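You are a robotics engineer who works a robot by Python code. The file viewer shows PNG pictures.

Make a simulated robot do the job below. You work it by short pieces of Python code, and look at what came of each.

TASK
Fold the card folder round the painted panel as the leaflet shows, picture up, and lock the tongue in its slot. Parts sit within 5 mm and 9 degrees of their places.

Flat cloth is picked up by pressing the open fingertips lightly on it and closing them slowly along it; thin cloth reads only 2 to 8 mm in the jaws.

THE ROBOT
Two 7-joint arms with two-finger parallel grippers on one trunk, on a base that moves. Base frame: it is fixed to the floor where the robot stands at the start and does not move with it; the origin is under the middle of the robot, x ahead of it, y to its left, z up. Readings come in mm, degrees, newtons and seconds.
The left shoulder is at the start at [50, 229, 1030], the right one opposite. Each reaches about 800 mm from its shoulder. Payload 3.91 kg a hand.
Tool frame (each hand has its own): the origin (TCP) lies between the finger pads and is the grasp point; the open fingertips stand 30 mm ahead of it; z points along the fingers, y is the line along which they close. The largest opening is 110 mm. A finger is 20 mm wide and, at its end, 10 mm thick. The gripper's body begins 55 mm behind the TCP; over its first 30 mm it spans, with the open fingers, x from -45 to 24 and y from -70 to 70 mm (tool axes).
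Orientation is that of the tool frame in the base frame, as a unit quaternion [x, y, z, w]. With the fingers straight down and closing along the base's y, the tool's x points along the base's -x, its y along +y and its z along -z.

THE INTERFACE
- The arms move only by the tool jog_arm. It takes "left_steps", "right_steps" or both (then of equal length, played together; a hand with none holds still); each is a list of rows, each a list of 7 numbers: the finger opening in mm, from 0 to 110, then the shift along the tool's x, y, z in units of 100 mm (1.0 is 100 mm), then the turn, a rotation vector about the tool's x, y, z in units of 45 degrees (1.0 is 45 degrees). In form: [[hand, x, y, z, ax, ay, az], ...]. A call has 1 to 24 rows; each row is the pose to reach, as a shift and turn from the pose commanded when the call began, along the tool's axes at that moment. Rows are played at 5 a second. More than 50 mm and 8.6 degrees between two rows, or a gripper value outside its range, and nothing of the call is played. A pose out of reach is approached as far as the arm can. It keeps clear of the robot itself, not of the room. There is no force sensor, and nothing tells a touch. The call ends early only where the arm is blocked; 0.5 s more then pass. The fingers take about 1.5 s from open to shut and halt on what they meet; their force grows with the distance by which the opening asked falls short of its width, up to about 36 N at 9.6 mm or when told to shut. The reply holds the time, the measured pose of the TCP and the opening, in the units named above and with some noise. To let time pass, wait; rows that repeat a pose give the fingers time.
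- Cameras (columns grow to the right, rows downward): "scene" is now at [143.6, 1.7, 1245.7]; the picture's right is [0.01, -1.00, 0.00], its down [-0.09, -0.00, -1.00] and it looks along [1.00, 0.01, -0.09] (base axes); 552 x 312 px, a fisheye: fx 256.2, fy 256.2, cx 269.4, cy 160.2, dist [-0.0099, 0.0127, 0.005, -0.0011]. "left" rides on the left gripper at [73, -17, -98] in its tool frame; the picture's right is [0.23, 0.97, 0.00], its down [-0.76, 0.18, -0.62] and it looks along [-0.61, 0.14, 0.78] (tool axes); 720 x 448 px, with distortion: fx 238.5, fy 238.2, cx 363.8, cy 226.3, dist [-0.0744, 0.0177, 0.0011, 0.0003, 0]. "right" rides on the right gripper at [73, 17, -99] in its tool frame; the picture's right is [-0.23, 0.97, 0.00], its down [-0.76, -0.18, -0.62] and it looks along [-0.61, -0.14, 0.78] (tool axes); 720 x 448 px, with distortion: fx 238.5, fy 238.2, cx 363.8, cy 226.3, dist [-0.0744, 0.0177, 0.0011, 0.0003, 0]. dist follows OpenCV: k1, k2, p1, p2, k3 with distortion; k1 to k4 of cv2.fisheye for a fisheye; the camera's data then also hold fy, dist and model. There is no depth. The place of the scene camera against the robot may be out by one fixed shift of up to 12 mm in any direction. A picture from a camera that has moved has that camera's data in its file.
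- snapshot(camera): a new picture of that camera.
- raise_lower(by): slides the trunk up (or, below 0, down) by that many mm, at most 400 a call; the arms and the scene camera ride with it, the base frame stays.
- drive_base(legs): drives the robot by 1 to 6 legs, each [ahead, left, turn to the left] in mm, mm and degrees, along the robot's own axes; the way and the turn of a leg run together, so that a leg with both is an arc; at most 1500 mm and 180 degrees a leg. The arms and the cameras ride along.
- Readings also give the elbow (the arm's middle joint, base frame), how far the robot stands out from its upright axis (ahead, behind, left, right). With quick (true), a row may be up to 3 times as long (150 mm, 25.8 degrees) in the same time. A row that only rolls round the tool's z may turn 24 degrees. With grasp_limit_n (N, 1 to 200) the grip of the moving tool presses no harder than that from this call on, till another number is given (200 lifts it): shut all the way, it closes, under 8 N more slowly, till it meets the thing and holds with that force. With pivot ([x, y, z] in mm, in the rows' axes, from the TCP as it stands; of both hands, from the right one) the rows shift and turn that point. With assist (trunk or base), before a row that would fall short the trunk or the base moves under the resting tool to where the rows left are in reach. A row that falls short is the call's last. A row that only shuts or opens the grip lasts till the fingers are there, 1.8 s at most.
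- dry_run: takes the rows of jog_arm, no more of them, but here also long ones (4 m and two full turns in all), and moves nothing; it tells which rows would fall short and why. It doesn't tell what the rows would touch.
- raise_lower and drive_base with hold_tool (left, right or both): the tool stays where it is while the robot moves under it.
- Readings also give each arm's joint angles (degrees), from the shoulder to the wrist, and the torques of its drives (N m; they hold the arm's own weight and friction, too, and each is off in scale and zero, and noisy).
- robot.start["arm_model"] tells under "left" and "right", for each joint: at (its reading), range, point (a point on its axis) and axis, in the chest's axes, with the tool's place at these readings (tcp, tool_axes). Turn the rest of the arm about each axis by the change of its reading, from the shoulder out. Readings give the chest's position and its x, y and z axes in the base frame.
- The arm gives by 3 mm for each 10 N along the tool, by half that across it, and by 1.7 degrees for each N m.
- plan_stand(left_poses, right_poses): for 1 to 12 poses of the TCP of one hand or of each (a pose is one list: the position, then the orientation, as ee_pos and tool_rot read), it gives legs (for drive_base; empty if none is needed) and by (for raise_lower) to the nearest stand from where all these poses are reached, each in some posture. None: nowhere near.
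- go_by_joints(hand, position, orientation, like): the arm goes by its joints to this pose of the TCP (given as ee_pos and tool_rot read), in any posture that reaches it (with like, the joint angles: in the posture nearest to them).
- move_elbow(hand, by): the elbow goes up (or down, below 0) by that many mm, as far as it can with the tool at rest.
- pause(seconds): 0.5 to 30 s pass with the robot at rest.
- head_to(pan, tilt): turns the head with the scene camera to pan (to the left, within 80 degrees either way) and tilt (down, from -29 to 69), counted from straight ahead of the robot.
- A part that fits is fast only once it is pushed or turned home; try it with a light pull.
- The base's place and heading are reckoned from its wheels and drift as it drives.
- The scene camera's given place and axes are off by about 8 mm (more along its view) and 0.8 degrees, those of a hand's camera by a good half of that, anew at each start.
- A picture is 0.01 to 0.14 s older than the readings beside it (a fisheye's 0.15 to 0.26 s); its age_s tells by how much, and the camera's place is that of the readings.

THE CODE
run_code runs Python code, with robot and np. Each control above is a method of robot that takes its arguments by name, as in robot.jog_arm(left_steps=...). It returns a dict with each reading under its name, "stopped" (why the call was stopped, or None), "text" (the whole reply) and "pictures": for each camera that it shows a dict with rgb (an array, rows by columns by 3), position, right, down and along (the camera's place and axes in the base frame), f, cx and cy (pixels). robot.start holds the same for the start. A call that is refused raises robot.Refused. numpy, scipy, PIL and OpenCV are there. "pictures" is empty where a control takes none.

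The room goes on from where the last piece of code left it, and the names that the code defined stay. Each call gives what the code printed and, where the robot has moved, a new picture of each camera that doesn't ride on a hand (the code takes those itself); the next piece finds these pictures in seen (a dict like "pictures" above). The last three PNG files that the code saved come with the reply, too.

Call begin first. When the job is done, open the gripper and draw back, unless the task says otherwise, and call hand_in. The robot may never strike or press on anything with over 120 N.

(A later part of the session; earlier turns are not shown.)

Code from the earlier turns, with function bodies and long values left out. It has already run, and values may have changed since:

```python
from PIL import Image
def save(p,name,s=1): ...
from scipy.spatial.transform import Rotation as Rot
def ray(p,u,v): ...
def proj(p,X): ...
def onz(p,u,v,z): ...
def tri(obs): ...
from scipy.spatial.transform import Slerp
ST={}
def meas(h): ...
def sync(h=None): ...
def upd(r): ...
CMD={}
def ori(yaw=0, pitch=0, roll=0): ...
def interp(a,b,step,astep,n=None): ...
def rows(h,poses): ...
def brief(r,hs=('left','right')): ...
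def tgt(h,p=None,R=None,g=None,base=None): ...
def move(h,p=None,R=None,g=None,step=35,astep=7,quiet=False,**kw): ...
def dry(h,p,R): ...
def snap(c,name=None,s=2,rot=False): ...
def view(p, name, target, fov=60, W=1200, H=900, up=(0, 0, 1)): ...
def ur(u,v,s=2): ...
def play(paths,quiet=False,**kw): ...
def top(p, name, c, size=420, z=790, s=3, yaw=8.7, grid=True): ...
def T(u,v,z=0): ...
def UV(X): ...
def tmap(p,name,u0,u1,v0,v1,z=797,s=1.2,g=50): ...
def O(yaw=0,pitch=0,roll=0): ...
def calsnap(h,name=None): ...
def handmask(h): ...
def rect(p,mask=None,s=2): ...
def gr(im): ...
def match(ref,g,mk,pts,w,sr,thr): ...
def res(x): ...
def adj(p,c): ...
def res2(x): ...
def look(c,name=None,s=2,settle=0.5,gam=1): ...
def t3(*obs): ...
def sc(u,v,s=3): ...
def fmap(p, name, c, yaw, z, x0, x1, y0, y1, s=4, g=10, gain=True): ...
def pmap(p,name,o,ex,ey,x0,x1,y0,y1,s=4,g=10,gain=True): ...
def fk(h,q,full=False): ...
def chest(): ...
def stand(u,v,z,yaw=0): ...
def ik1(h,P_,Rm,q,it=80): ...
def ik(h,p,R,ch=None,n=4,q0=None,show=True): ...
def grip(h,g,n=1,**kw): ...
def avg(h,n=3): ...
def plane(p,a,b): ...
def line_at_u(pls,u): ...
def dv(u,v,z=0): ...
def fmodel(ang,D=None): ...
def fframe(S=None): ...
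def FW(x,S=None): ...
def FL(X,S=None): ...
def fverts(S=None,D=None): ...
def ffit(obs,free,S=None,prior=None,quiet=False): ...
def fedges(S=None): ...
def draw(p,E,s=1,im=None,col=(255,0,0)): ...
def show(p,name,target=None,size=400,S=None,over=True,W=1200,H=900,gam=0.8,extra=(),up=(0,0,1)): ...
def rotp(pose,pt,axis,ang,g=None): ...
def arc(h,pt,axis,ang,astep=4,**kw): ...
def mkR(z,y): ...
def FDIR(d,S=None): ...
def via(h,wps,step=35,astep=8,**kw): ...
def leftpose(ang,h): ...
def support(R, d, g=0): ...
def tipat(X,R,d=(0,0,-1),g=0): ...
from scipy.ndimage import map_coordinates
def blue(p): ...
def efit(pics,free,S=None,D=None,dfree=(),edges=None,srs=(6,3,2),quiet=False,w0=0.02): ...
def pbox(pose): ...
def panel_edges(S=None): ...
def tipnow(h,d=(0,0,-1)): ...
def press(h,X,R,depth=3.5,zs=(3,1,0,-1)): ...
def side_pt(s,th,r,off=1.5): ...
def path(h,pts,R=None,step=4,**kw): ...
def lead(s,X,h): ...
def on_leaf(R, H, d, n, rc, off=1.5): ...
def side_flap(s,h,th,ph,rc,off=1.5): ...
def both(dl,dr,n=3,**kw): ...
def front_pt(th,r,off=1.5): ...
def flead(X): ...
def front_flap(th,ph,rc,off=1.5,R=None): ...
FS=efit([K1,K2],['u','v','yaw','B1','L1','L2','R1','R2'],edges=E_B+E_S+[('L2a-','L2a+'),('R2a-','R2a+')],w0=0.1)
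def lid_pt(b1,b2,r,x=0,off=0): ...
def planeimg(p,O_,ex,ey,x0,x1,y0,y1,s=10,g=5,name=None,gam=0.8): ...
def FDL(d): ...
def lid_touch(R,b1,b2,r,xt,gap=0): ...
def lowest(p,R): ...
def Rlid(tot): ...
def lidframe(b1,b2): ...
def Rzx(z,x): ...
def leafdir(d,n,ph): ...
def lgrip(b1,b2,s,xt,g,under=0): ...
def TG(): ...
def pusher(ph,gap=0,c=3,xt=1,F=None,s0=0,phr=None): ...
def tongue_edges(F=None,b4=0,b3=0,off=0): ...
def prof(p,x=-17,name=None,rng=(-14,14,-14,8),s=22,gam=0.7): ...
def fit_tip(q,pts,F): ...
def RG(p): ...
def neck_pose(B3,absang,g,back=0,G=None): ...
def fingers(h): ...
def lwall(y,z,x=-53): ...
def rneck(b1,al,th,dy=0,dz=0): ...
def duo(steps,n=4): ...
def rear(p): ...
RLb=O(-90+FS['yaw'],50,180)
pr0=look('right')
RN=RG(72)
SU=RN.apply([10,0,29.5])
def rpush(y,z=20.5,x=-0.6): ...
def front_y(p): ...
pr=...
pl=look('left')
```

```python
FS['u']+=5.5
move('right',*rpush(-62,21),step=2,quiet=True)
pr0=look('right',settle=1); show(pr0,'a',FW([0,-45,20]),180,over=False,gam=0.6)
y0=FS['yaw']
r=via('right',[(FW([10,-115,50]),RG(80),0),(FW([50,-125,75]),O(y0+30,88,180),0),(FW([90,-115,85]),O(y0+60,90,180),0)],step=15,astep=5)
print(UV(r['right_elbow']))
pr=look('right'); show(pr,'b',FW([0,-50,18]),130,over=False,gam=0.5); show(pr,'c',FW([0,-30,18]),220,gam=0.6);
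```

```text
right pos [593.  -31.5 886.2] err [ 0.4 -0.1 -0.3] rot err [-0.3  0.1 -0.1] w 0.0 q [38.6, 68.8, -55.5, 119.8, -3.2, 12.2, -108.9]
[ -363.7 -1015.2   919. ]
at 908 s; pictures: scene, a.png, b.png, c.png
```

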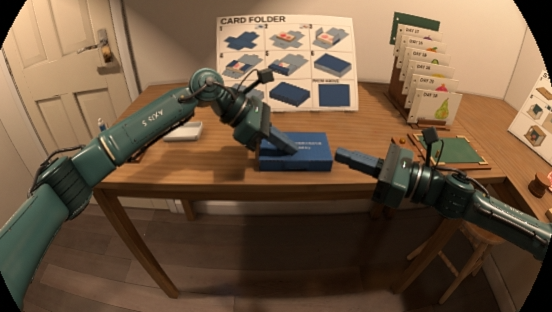

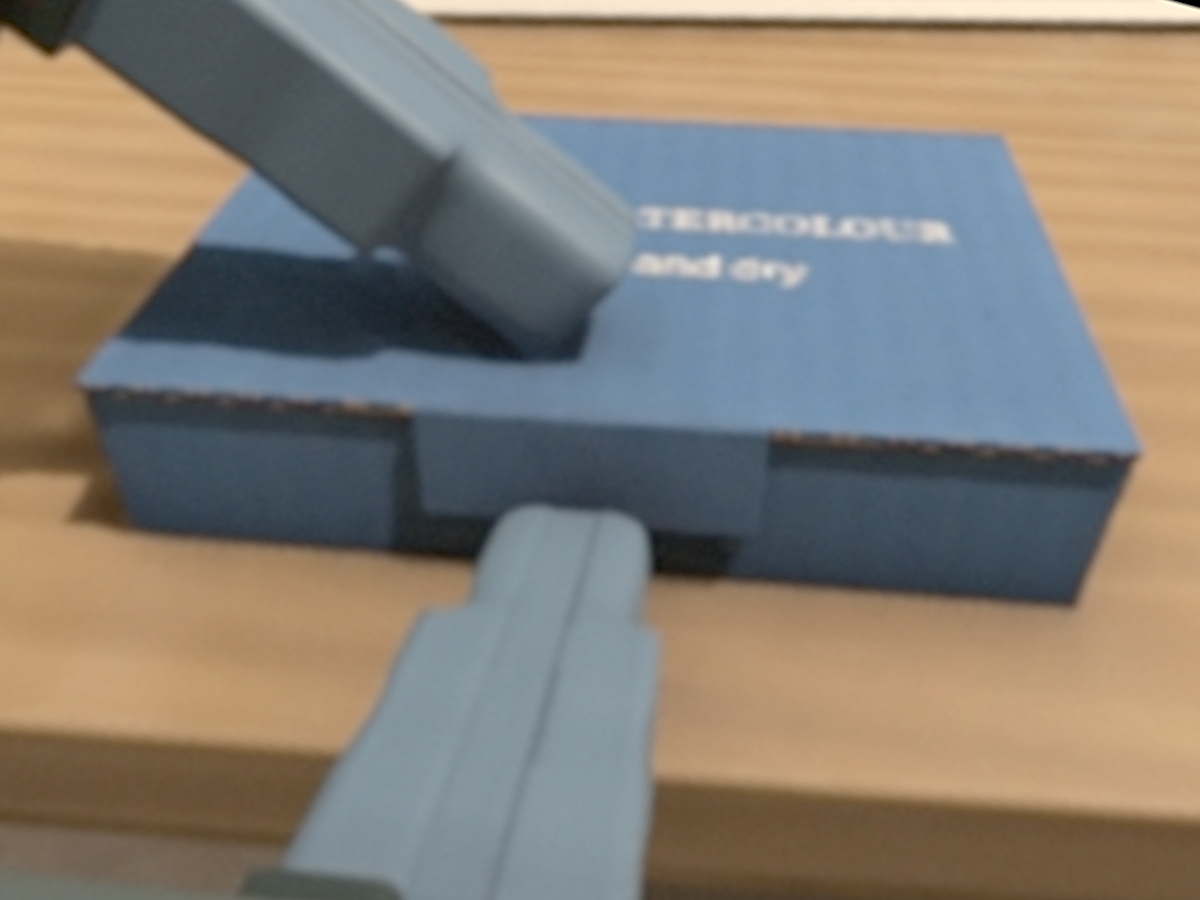

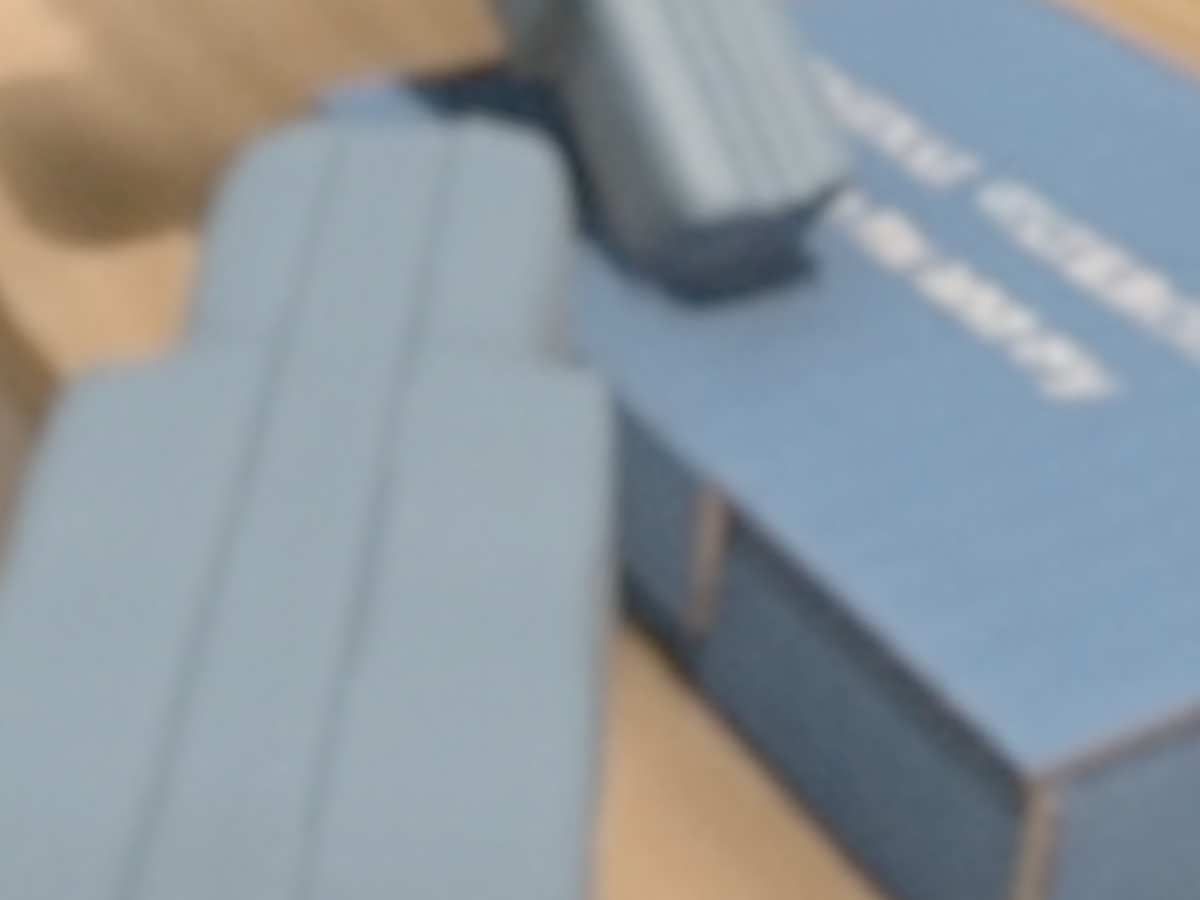

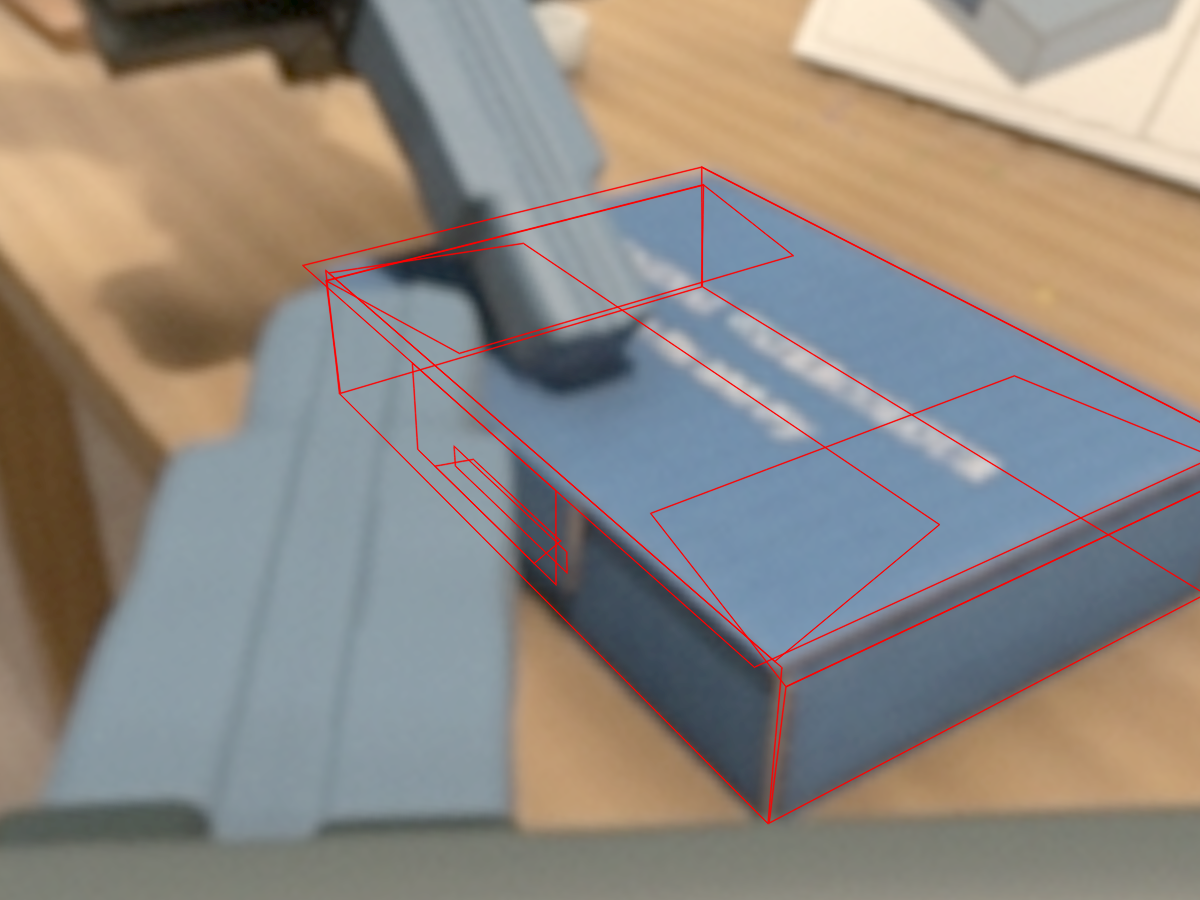

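```python
def campose(cam,yaw=12,h='right',tilt=0):
    a=np.radians(yaw); z=np.array([-np.cos(a),np.sin(a),0]); x=np.array([np.sin(a),np.cos(a),0]); R=Rzx(z,x)
    return (FW(cam)-R.apply([73,17,-99]),R,0)
cp_=campose([108,-60,40]); print(FL(cp_[0]))
ik('right',cp_[0],cp_[1],n=0)
mid=Slerp([0,1],Rot.concatenate([CMD['right'][1],cp_[1]]))
r=via('right',[(FW([50,-130,100]),mid(0.5),0),(cp_[0]+FDIR([20,-15,30]),cp_[1],0),(cp_[0]+FDIR([0,0,10]),cp_[1],0),cp_],step=12,astep=6); print(UV(r['right_elbow']))
pr=look('right'); print(FL(pr['position']))
show(pr,'a',FW([25,-52,18]),70,over=False,gam=0.6); show(pr,'b',FW([25,-52,18]),70,gam=0.6);
planeimg(pr,FW([25,0,0]),FDIR([0,1,0]),FDIR([0,0,1]),-66,-40,-4,38,s=22,g=2,name='c',gam=0.6);
```

```text
[  -4.  -110.8   57. ]
   margin 39 [ 71  53 -94 105  18  26 -37] elbow [-261. -968.  942.]
right pos [585.6  64.3 858.1] err [-0.3  1.8 -0.4] rot err [-0.  -0.1 -0.2] w 0.0 q [71.1, 52.9, -94.2, 105.9, 18.7, 25.0, -38.1]
[-261.5 -967.7  940.9]
[111.1 -60.9  40.2]
at 913 s; pictures: scene, a.png, b.png, c.png
```

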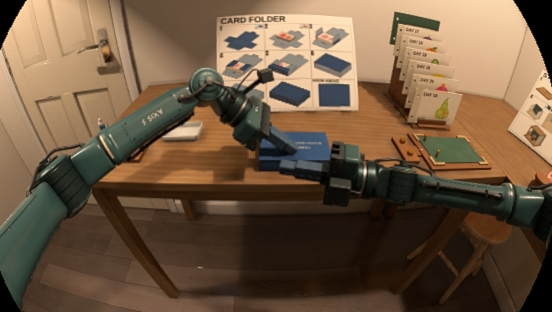

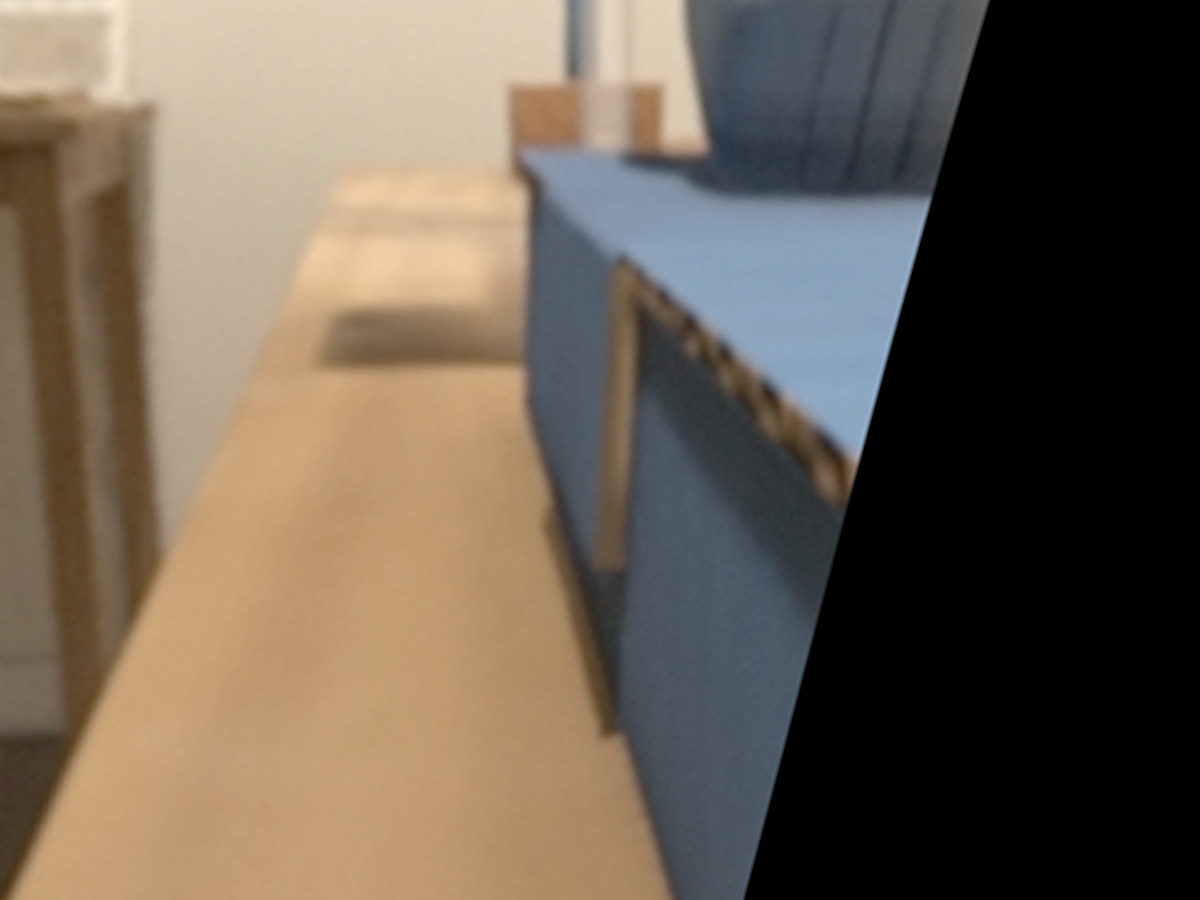

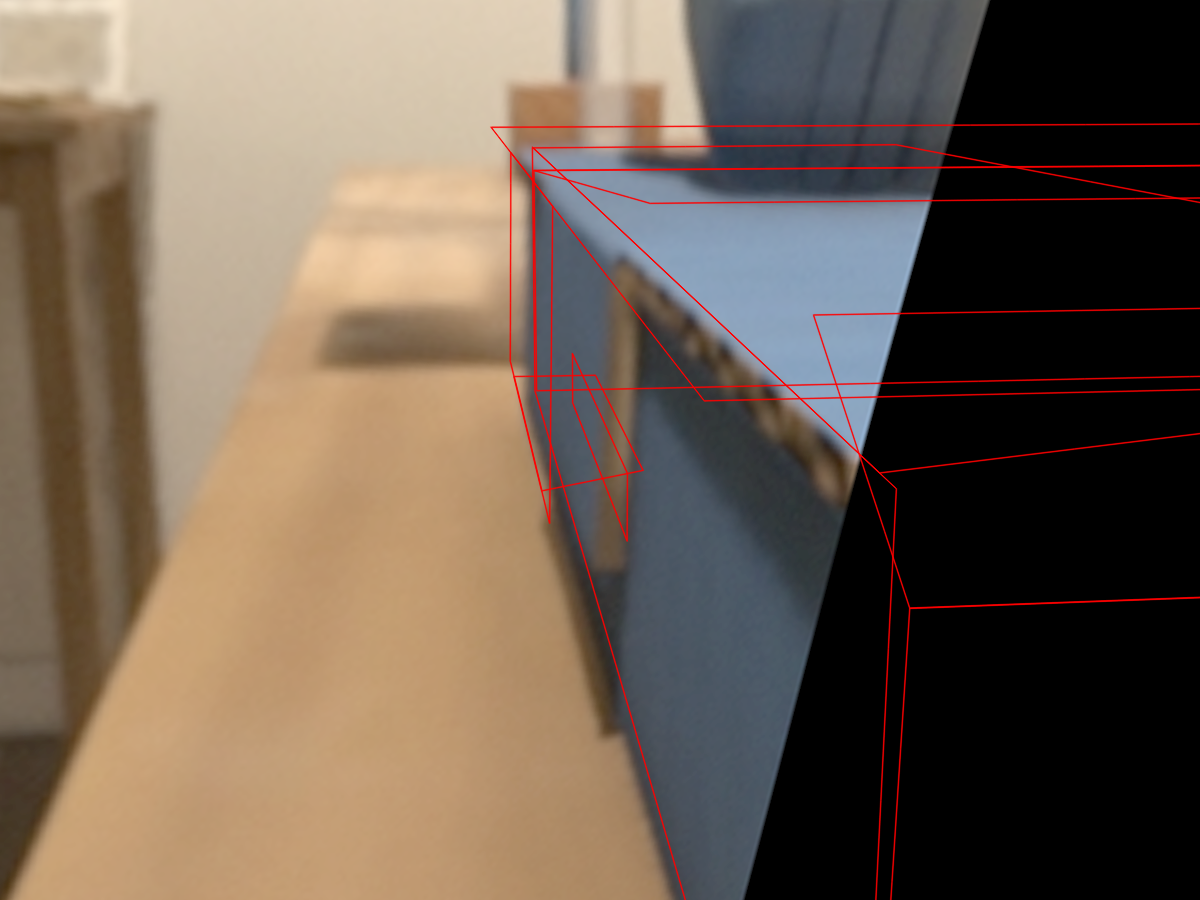

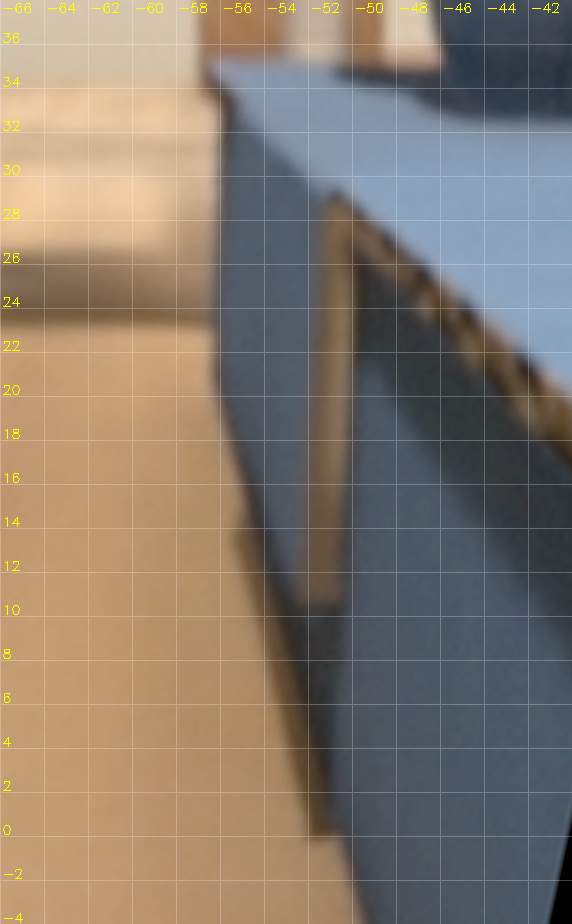

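```python
def side(p): return planeimg(p,FW([25,0,0]),FDIR([0,1,0]),FDIR([0,0,1]),-60,-42,-6,38,s=20,g=2,gam=0.6)
ims=[side(pr)]
for z in (31,34,40):
    move('left',tipat(FW([-8,-29.5,z]),RLb),RLb,step=1.5,quiet=True); p_=look('right',settle=1); 
    if z>31: ims.append(side(p_))
move('left',tipat(FW([-30,-20,70]),RLb),RLb,step=8,quiet=True)
p_=look('right',settle=6); ims.append(side(p_))
Image.fromarray(np.hstack(ims)).save('a.png'); show(p_,'b',FW([25,-52,18]),70,over=False,gam=0.6)
pl=look('left'); show(pl,'c',FW([0,0,25]),240,over=False);
```

```text
at 927 s; pictures: scene, a.png, b.png, c.png
```

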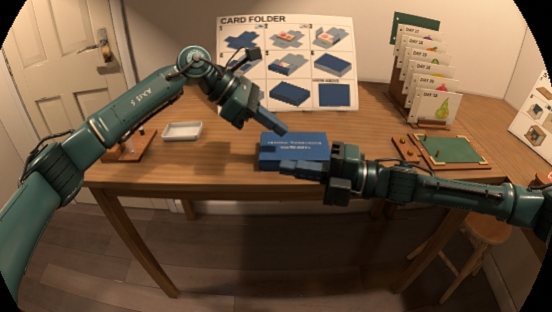

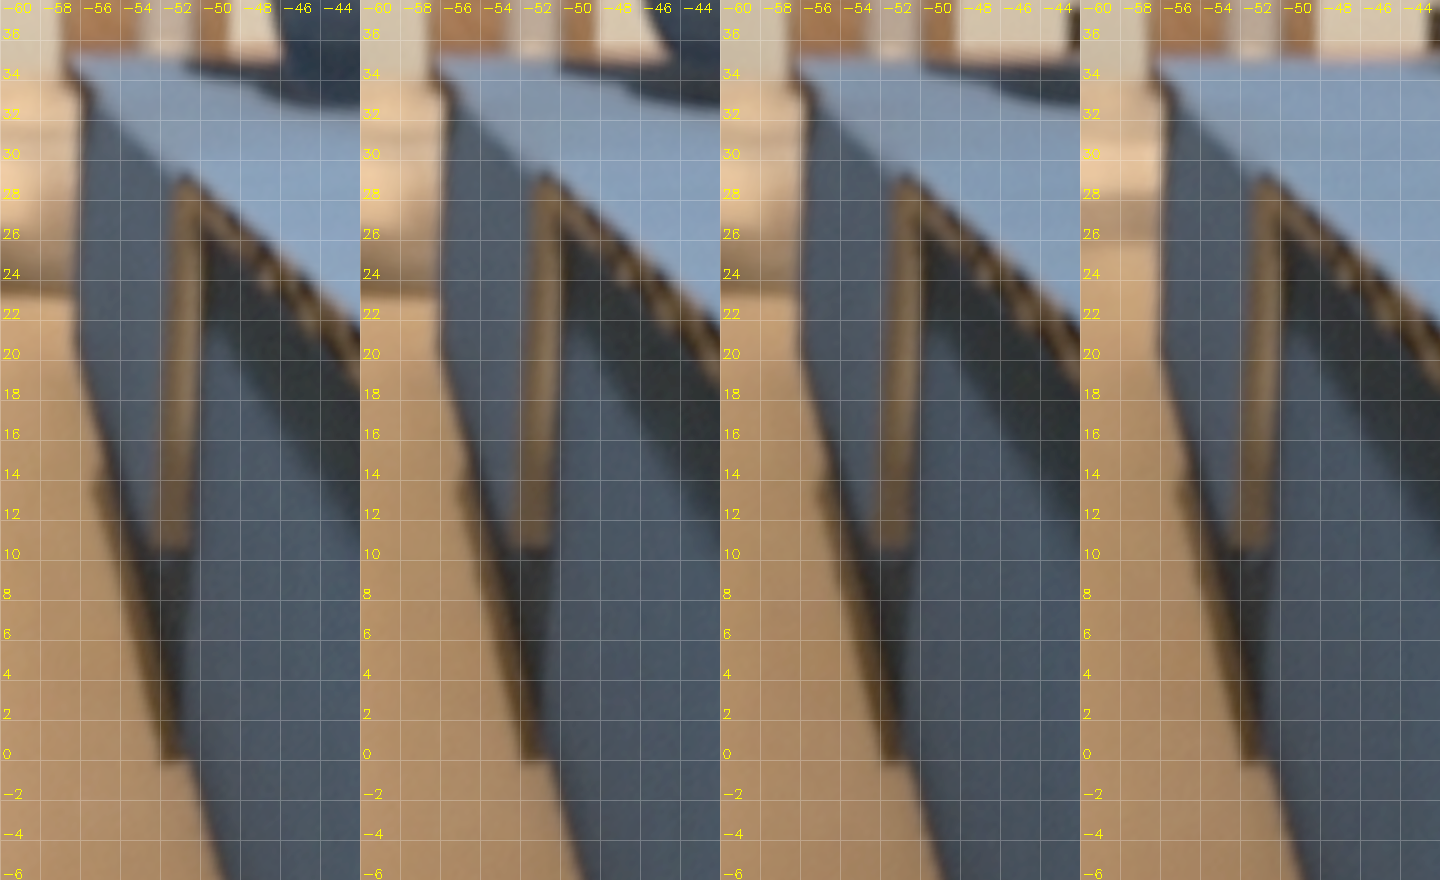

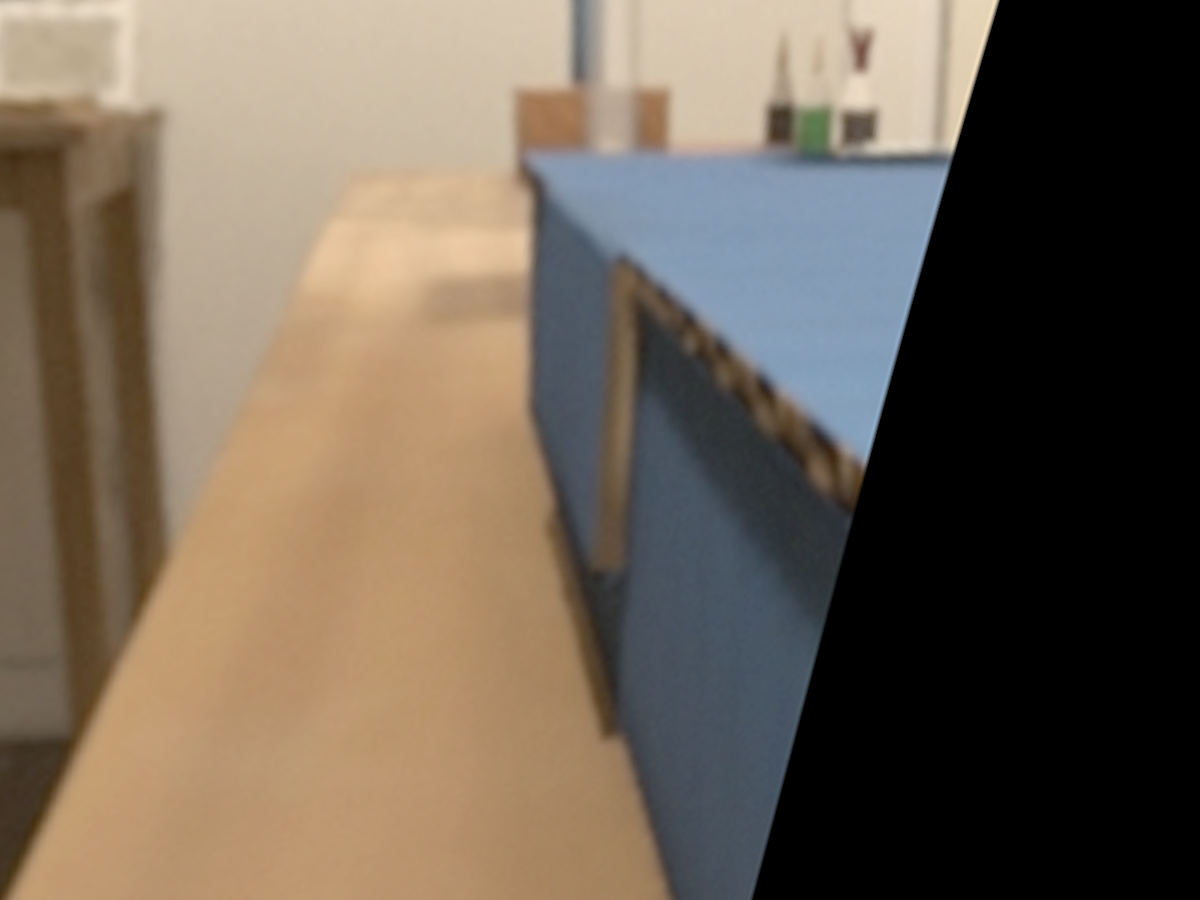

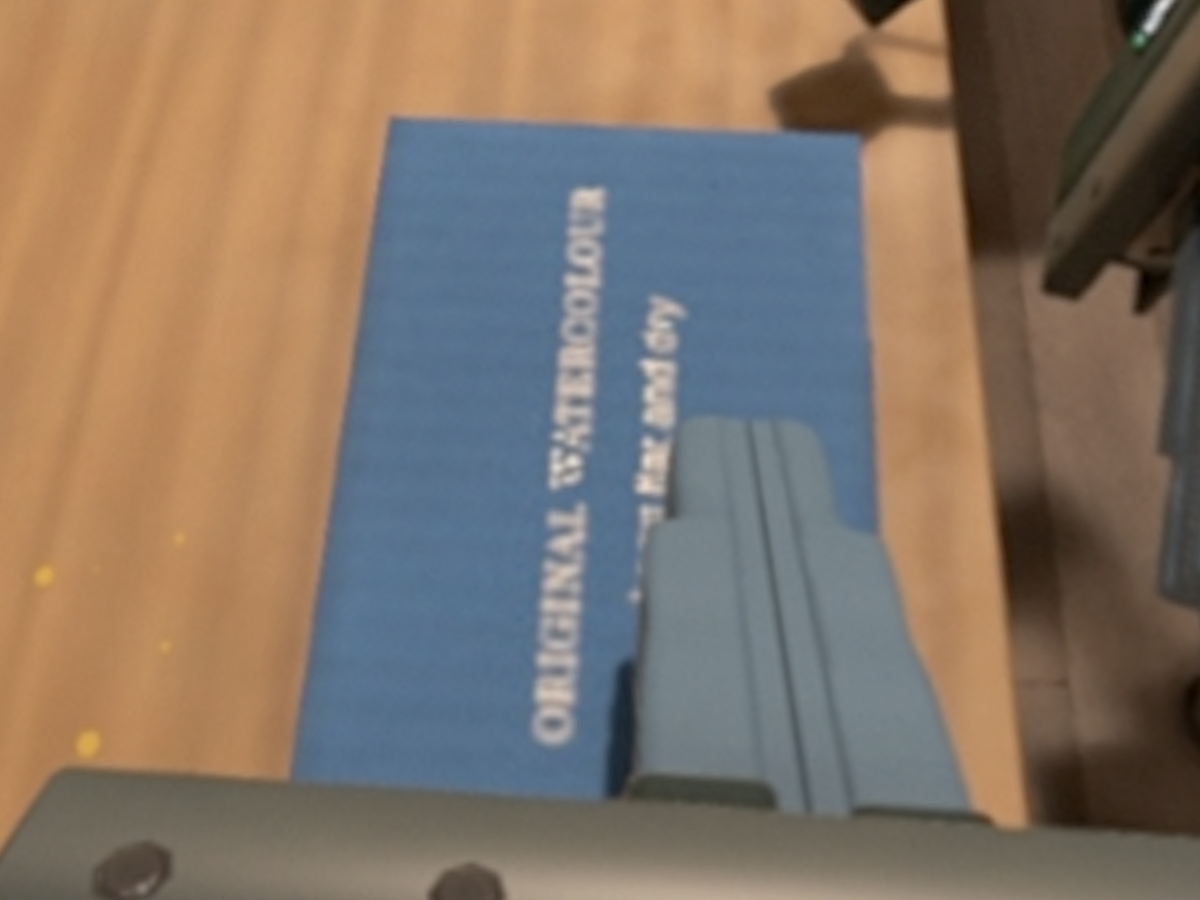

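```python
move('left',FW([-140,0,120]),RLb,step=20,quiet=True)
y0=FS['yaw']
def camlow(cam,yaw,pitch):
    R=O(y0+yaw,pitch,0); return (FW(cam)-R.apply([73,17,-99]),R,0)
c1=camlow([25,-125,8],20,80); print(FL(c1[0]))
ik('right',c1[0],c1[1],n=2)
cur=CMD['right']; sl=Slerp([0,1],Rot.concatenate([cur[1],O(y0+55,85,0)])); print(np.round((O(y0+55,85,0)*cur[1].inv()).as_rotvec(degrees=True)))
r=via('right',[(cur[0]+FDIR([10,-15,70]),cur[1],0),(FW([10,-110,150]),sl(0.5),0),(FW([10,-90,150]),sl(1),0),(c1[0]+FDIR([0,-15,50]),c1[1],0)],step=15,astep=6)
print(UV(r['right_elbow']))
pr=look('right'); print(FL(pr['position'])); show(pr,'a',FW([0,-50,15]),200,over=False,gam=0.6);
```

```text
[  3.3 -15.7  62.7]
   margin 23 [ 17   0 -20 114  -1 -51   6] elbow [-339. -724.  719.]
[ 23.  88. -22.]
right pos [665.8  66.  915. ] err [-0.6  1.6  0.8] rot err [ 0.   0.2 -0.3] w 0.0 q [36.1, 22.1, -40.9, 119.9, -1.3, -61.9, 39.8]
[-265.  -836.8  784.6]
[  25.1 -143.3   59.5]
at 936 s; pictures: scene, a.png
```

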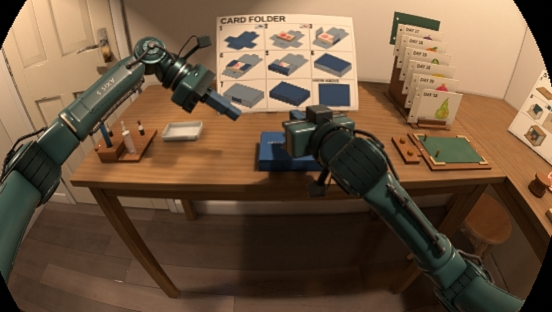

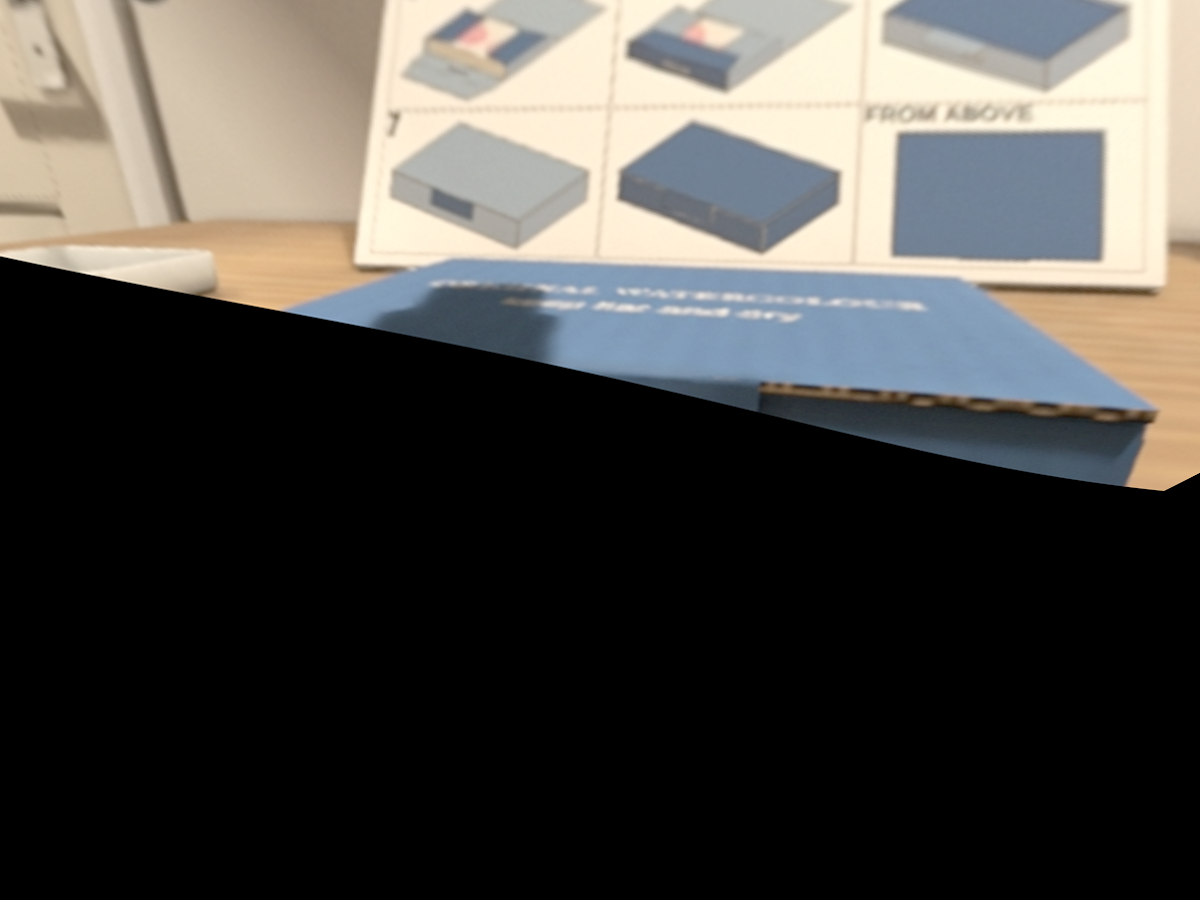

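```python
c1=camlow([20,-128,2],15,82); print(FL(c1[0]))
r=via('right',[c1],step=10,astep=4)
frames=[look('right',settle=0.5) for _ in range(5)]
pr=dict(frames[-1]); pr['rgb']=np.mean([f['rgb'].astype(float) for f in frames],0).astype(np.uint8); print(FL(pr['position']))
show(pr,'a',FW([0,-50,15]),190,over=False,gam=0.6); show(pr,'b',FW([0,-50,13]),70,over=False,gam=0.45)
planeimg(pr,FW([0,-50.5,0]),FDIR([1,0,0]),FDIR([0,0,1]),-35,35,-6,34,s=17,g=5,name='c',gam=0.45);
```

```text
[  8.4 -19.1  60.5]
right pos [678.5  61.5 862.8] err [0.  0.9 0.8] rot err [0.1 0.2 0.2] w 0.0 q [28.4, 19.8, -41.2, 114.3, -14.8, -54.2, 44.7]
[  21.7 -130.2    3.4]
at 940 s; pictures: scene, a.png, b.png, c.png
```

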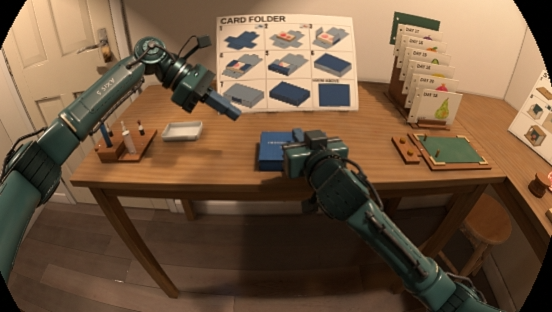

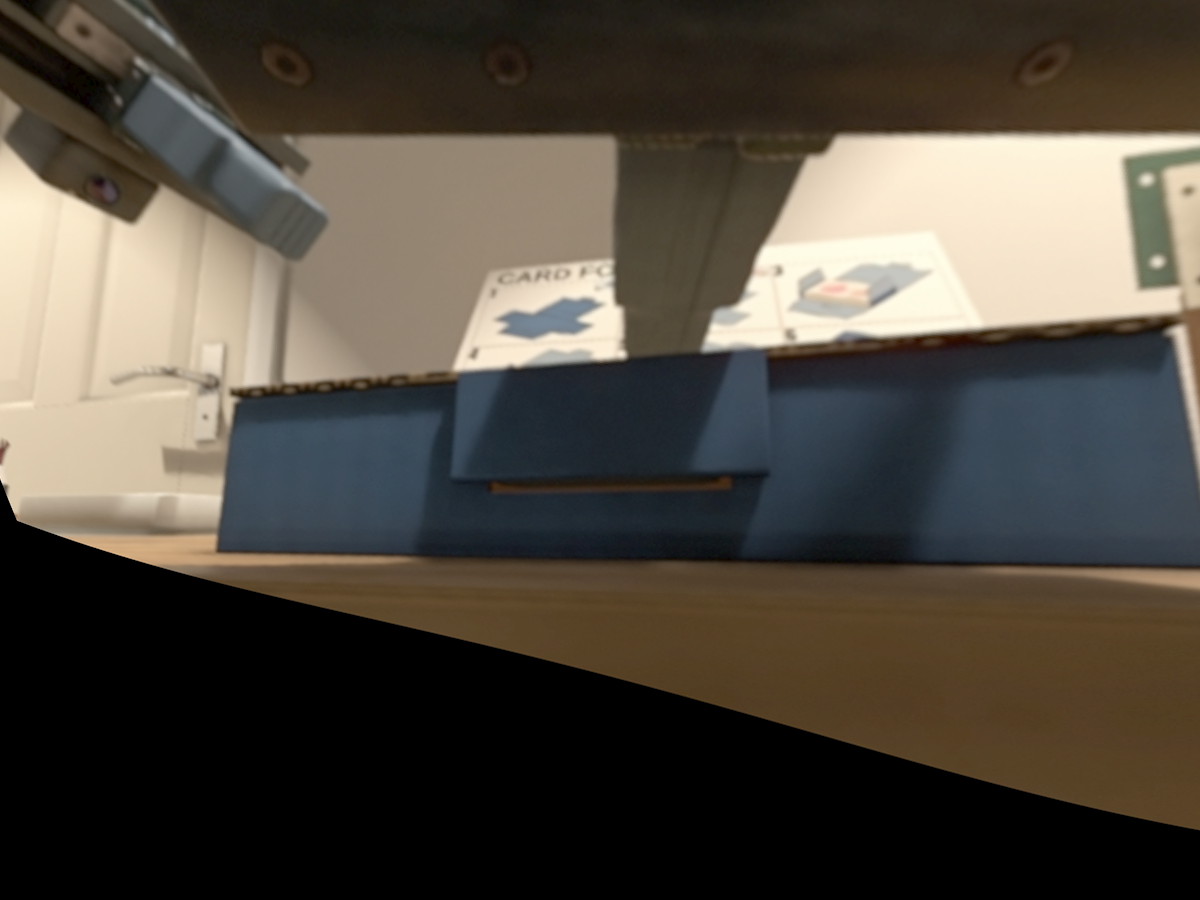

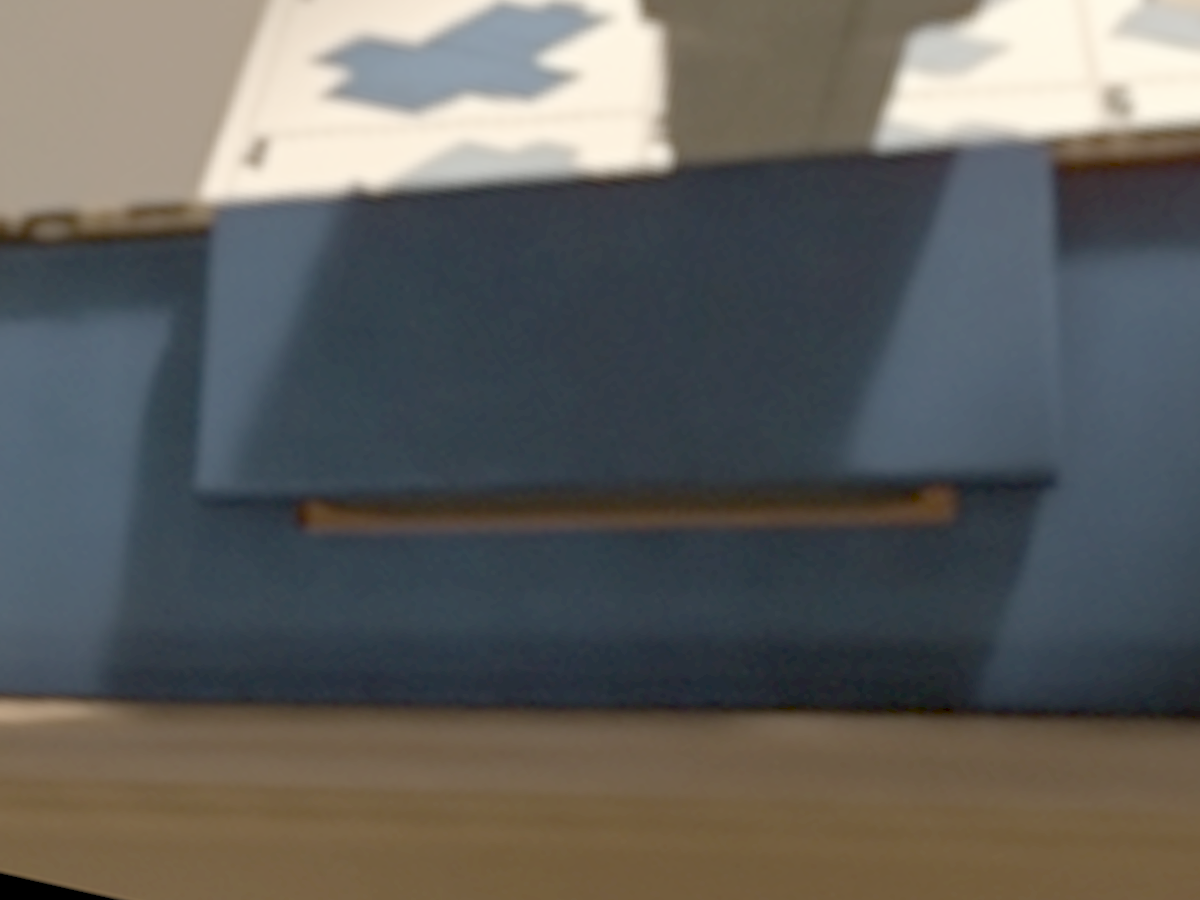

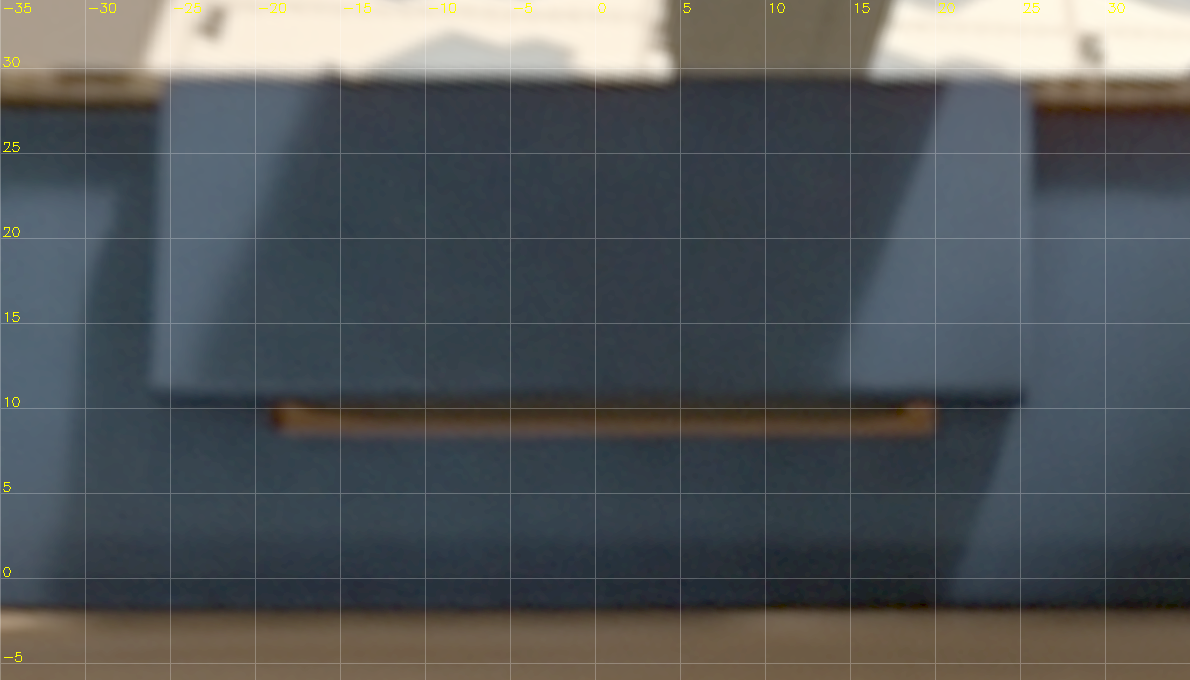

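```python
upd(robot.pause(seconds=30))
cur=CMD['right']
cp_=campose([108,-60,40]); sl=Slerp([0,1],Rot.concatenate([cp_[1],O(y0+55,85,0)]))
r=via('right',[(cur[0]+FDIR([0,-15,55]),cur[1],0),(FW([10,-90,150]),sl(1),0),(FW([10,-110,150]),sl(0.5),0),(cp_[0]+FDIR([10,-15,70]),cp_[1],0),(cp_[0]+FDIR([0,0,10]),cp_[1],0),cp_],step=15,astep=6)
p_=look('right',settle=1)
Image.fromarray(np.hstack([ims[0],ims[-1],side(p_)])).save('a.png')
RLv=O(-100+FS['yaw'],55,180)
move('left',FW([-120,60,70]),RLv,step=20)
pl=look('left'); FS.update(B1=88,B2=93,B3=86,B4=92,F1=90,F2=90)
show(pl,'b',FW([-30,10,15]),230,gam=0.6); show(pl,'c',FW([-30,10,15]),230,gam=0.6,over=False);
```

```text
right pos [586.4  63.4 858.4] err [ 0.5  0.9 -0.1] rot err [ 0.1 -0.1 -0.2] w 0.0 q [72.8, 52.7, -96.6, 105.9, 22.3, 25.4, -41.2]
clock: 979.7
left_ee_pos: [732.9, 200.2, 877.2]
left_tool_rot: [-0.615, 0.642, -0.318, -0.33]
left_gripper_width: 0.2
left_joint angles: [85.4, 3.1, -61.8, 10.9, -63.9, 93.9, -92.2]
left_joint torques: [17.64, -0.66, 1.6, 1.55, 0.88, -0.27, -0.1]
left_elbow: [440.0, 326.8, 992.5]
left hand out of reach, approached as far as the arm can: row 5 (row 5: the arm is stretched; short by 11.0 mm and 1.0 degrees)
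right_ee_pos: [586.4, 63.5, 858.6]
right_tool_rot: [-0.706, 0.035, -0.035, 0.707]
right_gripper_width: 0.0
right_joint angles: [72.8, 52.7, -96.6, 106.0, 22.3, 25.4, -41.2]
right_joint torques: [10.43, 1.59, 7.1, 1.46, 0.25, 0.66, -0.09]
right_elbow: [427.2, -375.8, 948.1]
left joints allow a turn about the tool's z of: [80.0, -260.0]
trunk travel left (down, up): [-229.0, 274.0]
robot x, y, heading: [113.7, 47.0, 8.6]
stands out: [705.0, 295.0, 295.0, 528.0]
chest position: [116.9, 46.7, 1009.8]
chest axes: [[0.9889, 0.1487, 0.0], [-0.1487, 0.9889, -0.0002], [0.0, 0.0002, 1.0]]
head pan, tilt: [0.1, 39.9]
left pos [732.9 200.2 877.2] err [-9.4  2.9  5.7] rot err [ 0.5 -0.2  1. ] w 0.2 q [85.4, 3.1, -61.8, 10.9, -63.9, 93.9, -92.2]
Traceback (most recent call last):
  File "code153", line 8, in <module>
    move('left',FW([-120,60,70]),RLv,step=20)
    ~~~~^^^^^^^^^^^^^^^^^^^^^^^^^^^^^^^^^^^^^
  File "code4", line 42, in move
    return play({h:interp(CMD[h],tgt(h,p,R,g),step,astep)},quiet=quiet,**kw)
  File "code11", line 12, in play
    raise RuntimeError('stopped/short: '+str(r['stopped'])+str(short))
RuntimeError: stopped/short: None['left hand out of reach, approached as far as the arm can']
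at 980 s; pictures: scene, a.png
```

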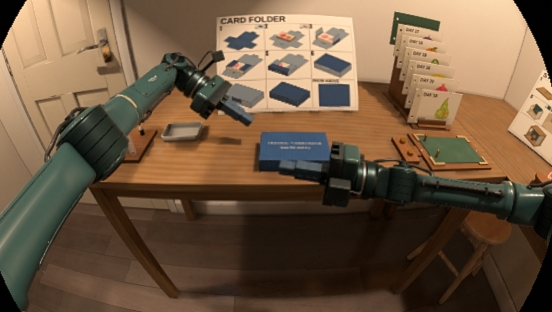

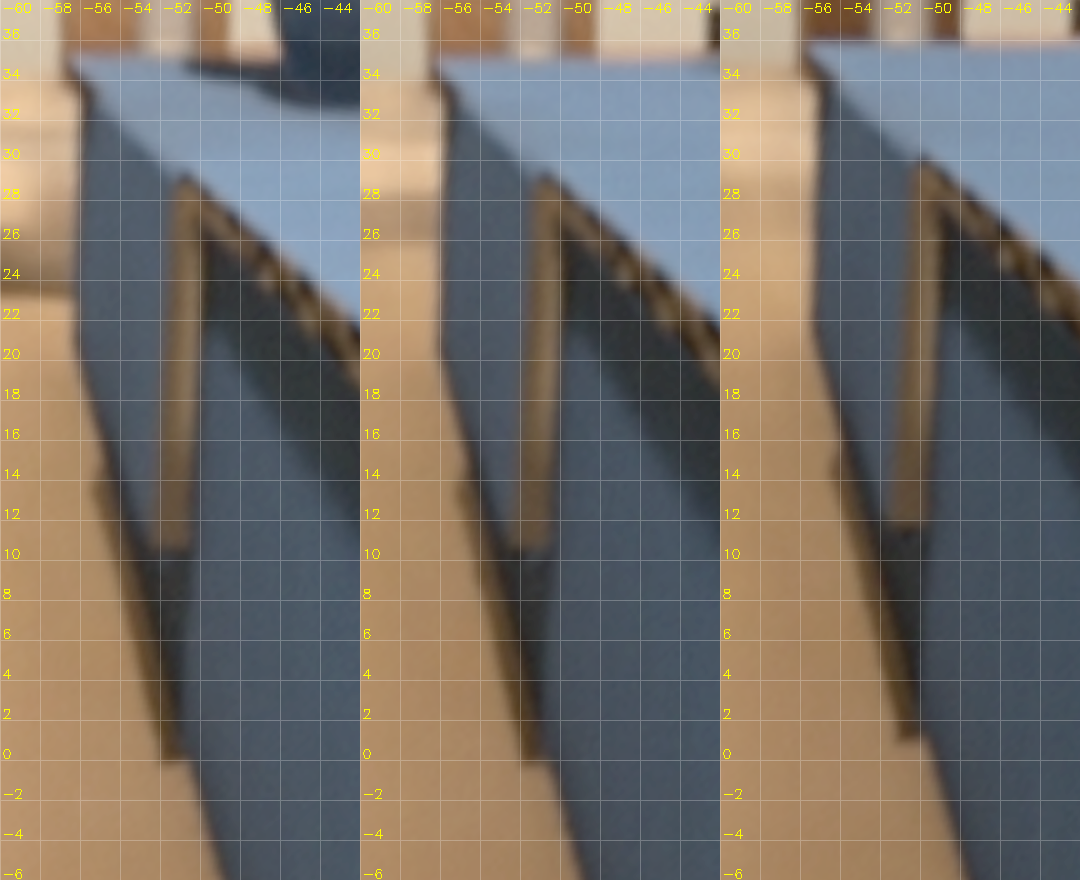

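```python
r=move('right',CMD['right'][0]+FDIR([30,-30,110]),step=15)
r=move('left',FW([-150,-60,170]),step=20)
grip('right',80,3); grip('left',80,3)
for h in ('left','right'):
    print(h, np.round(FL(CMD[h][0]),1))
from PIL import Image
for c in ('left','right'):
    p=look(c)
    Image.fromarray(p['rgb']).resize((1440,896),Image.LANCZOS).save(f'final_{c}.png')
```

```text
right pos [559.5  31.4 968.8] err [-0.1  2.2  0.3] rot err [-0.  -0.1 -0.4] w 0.0 q [92.2, 64.1, -100.8, 119.6, 17.7, 21.6, -22.7]
left pos [620.5 213.3 973.1] err [ 0.9 -0.   1.6] rot err [0.3 0.  0.3] w 0.2 q [79.9, 34.1, -58.0, 75.6, -58.1, 84.7, -56.9]
right width 79.7
left width 80.3
left [-150.  -60.  170.]
right [  26.  -140.8  167. ]
at 988 s; pictures: scene, final_left.png, final_right.png
```

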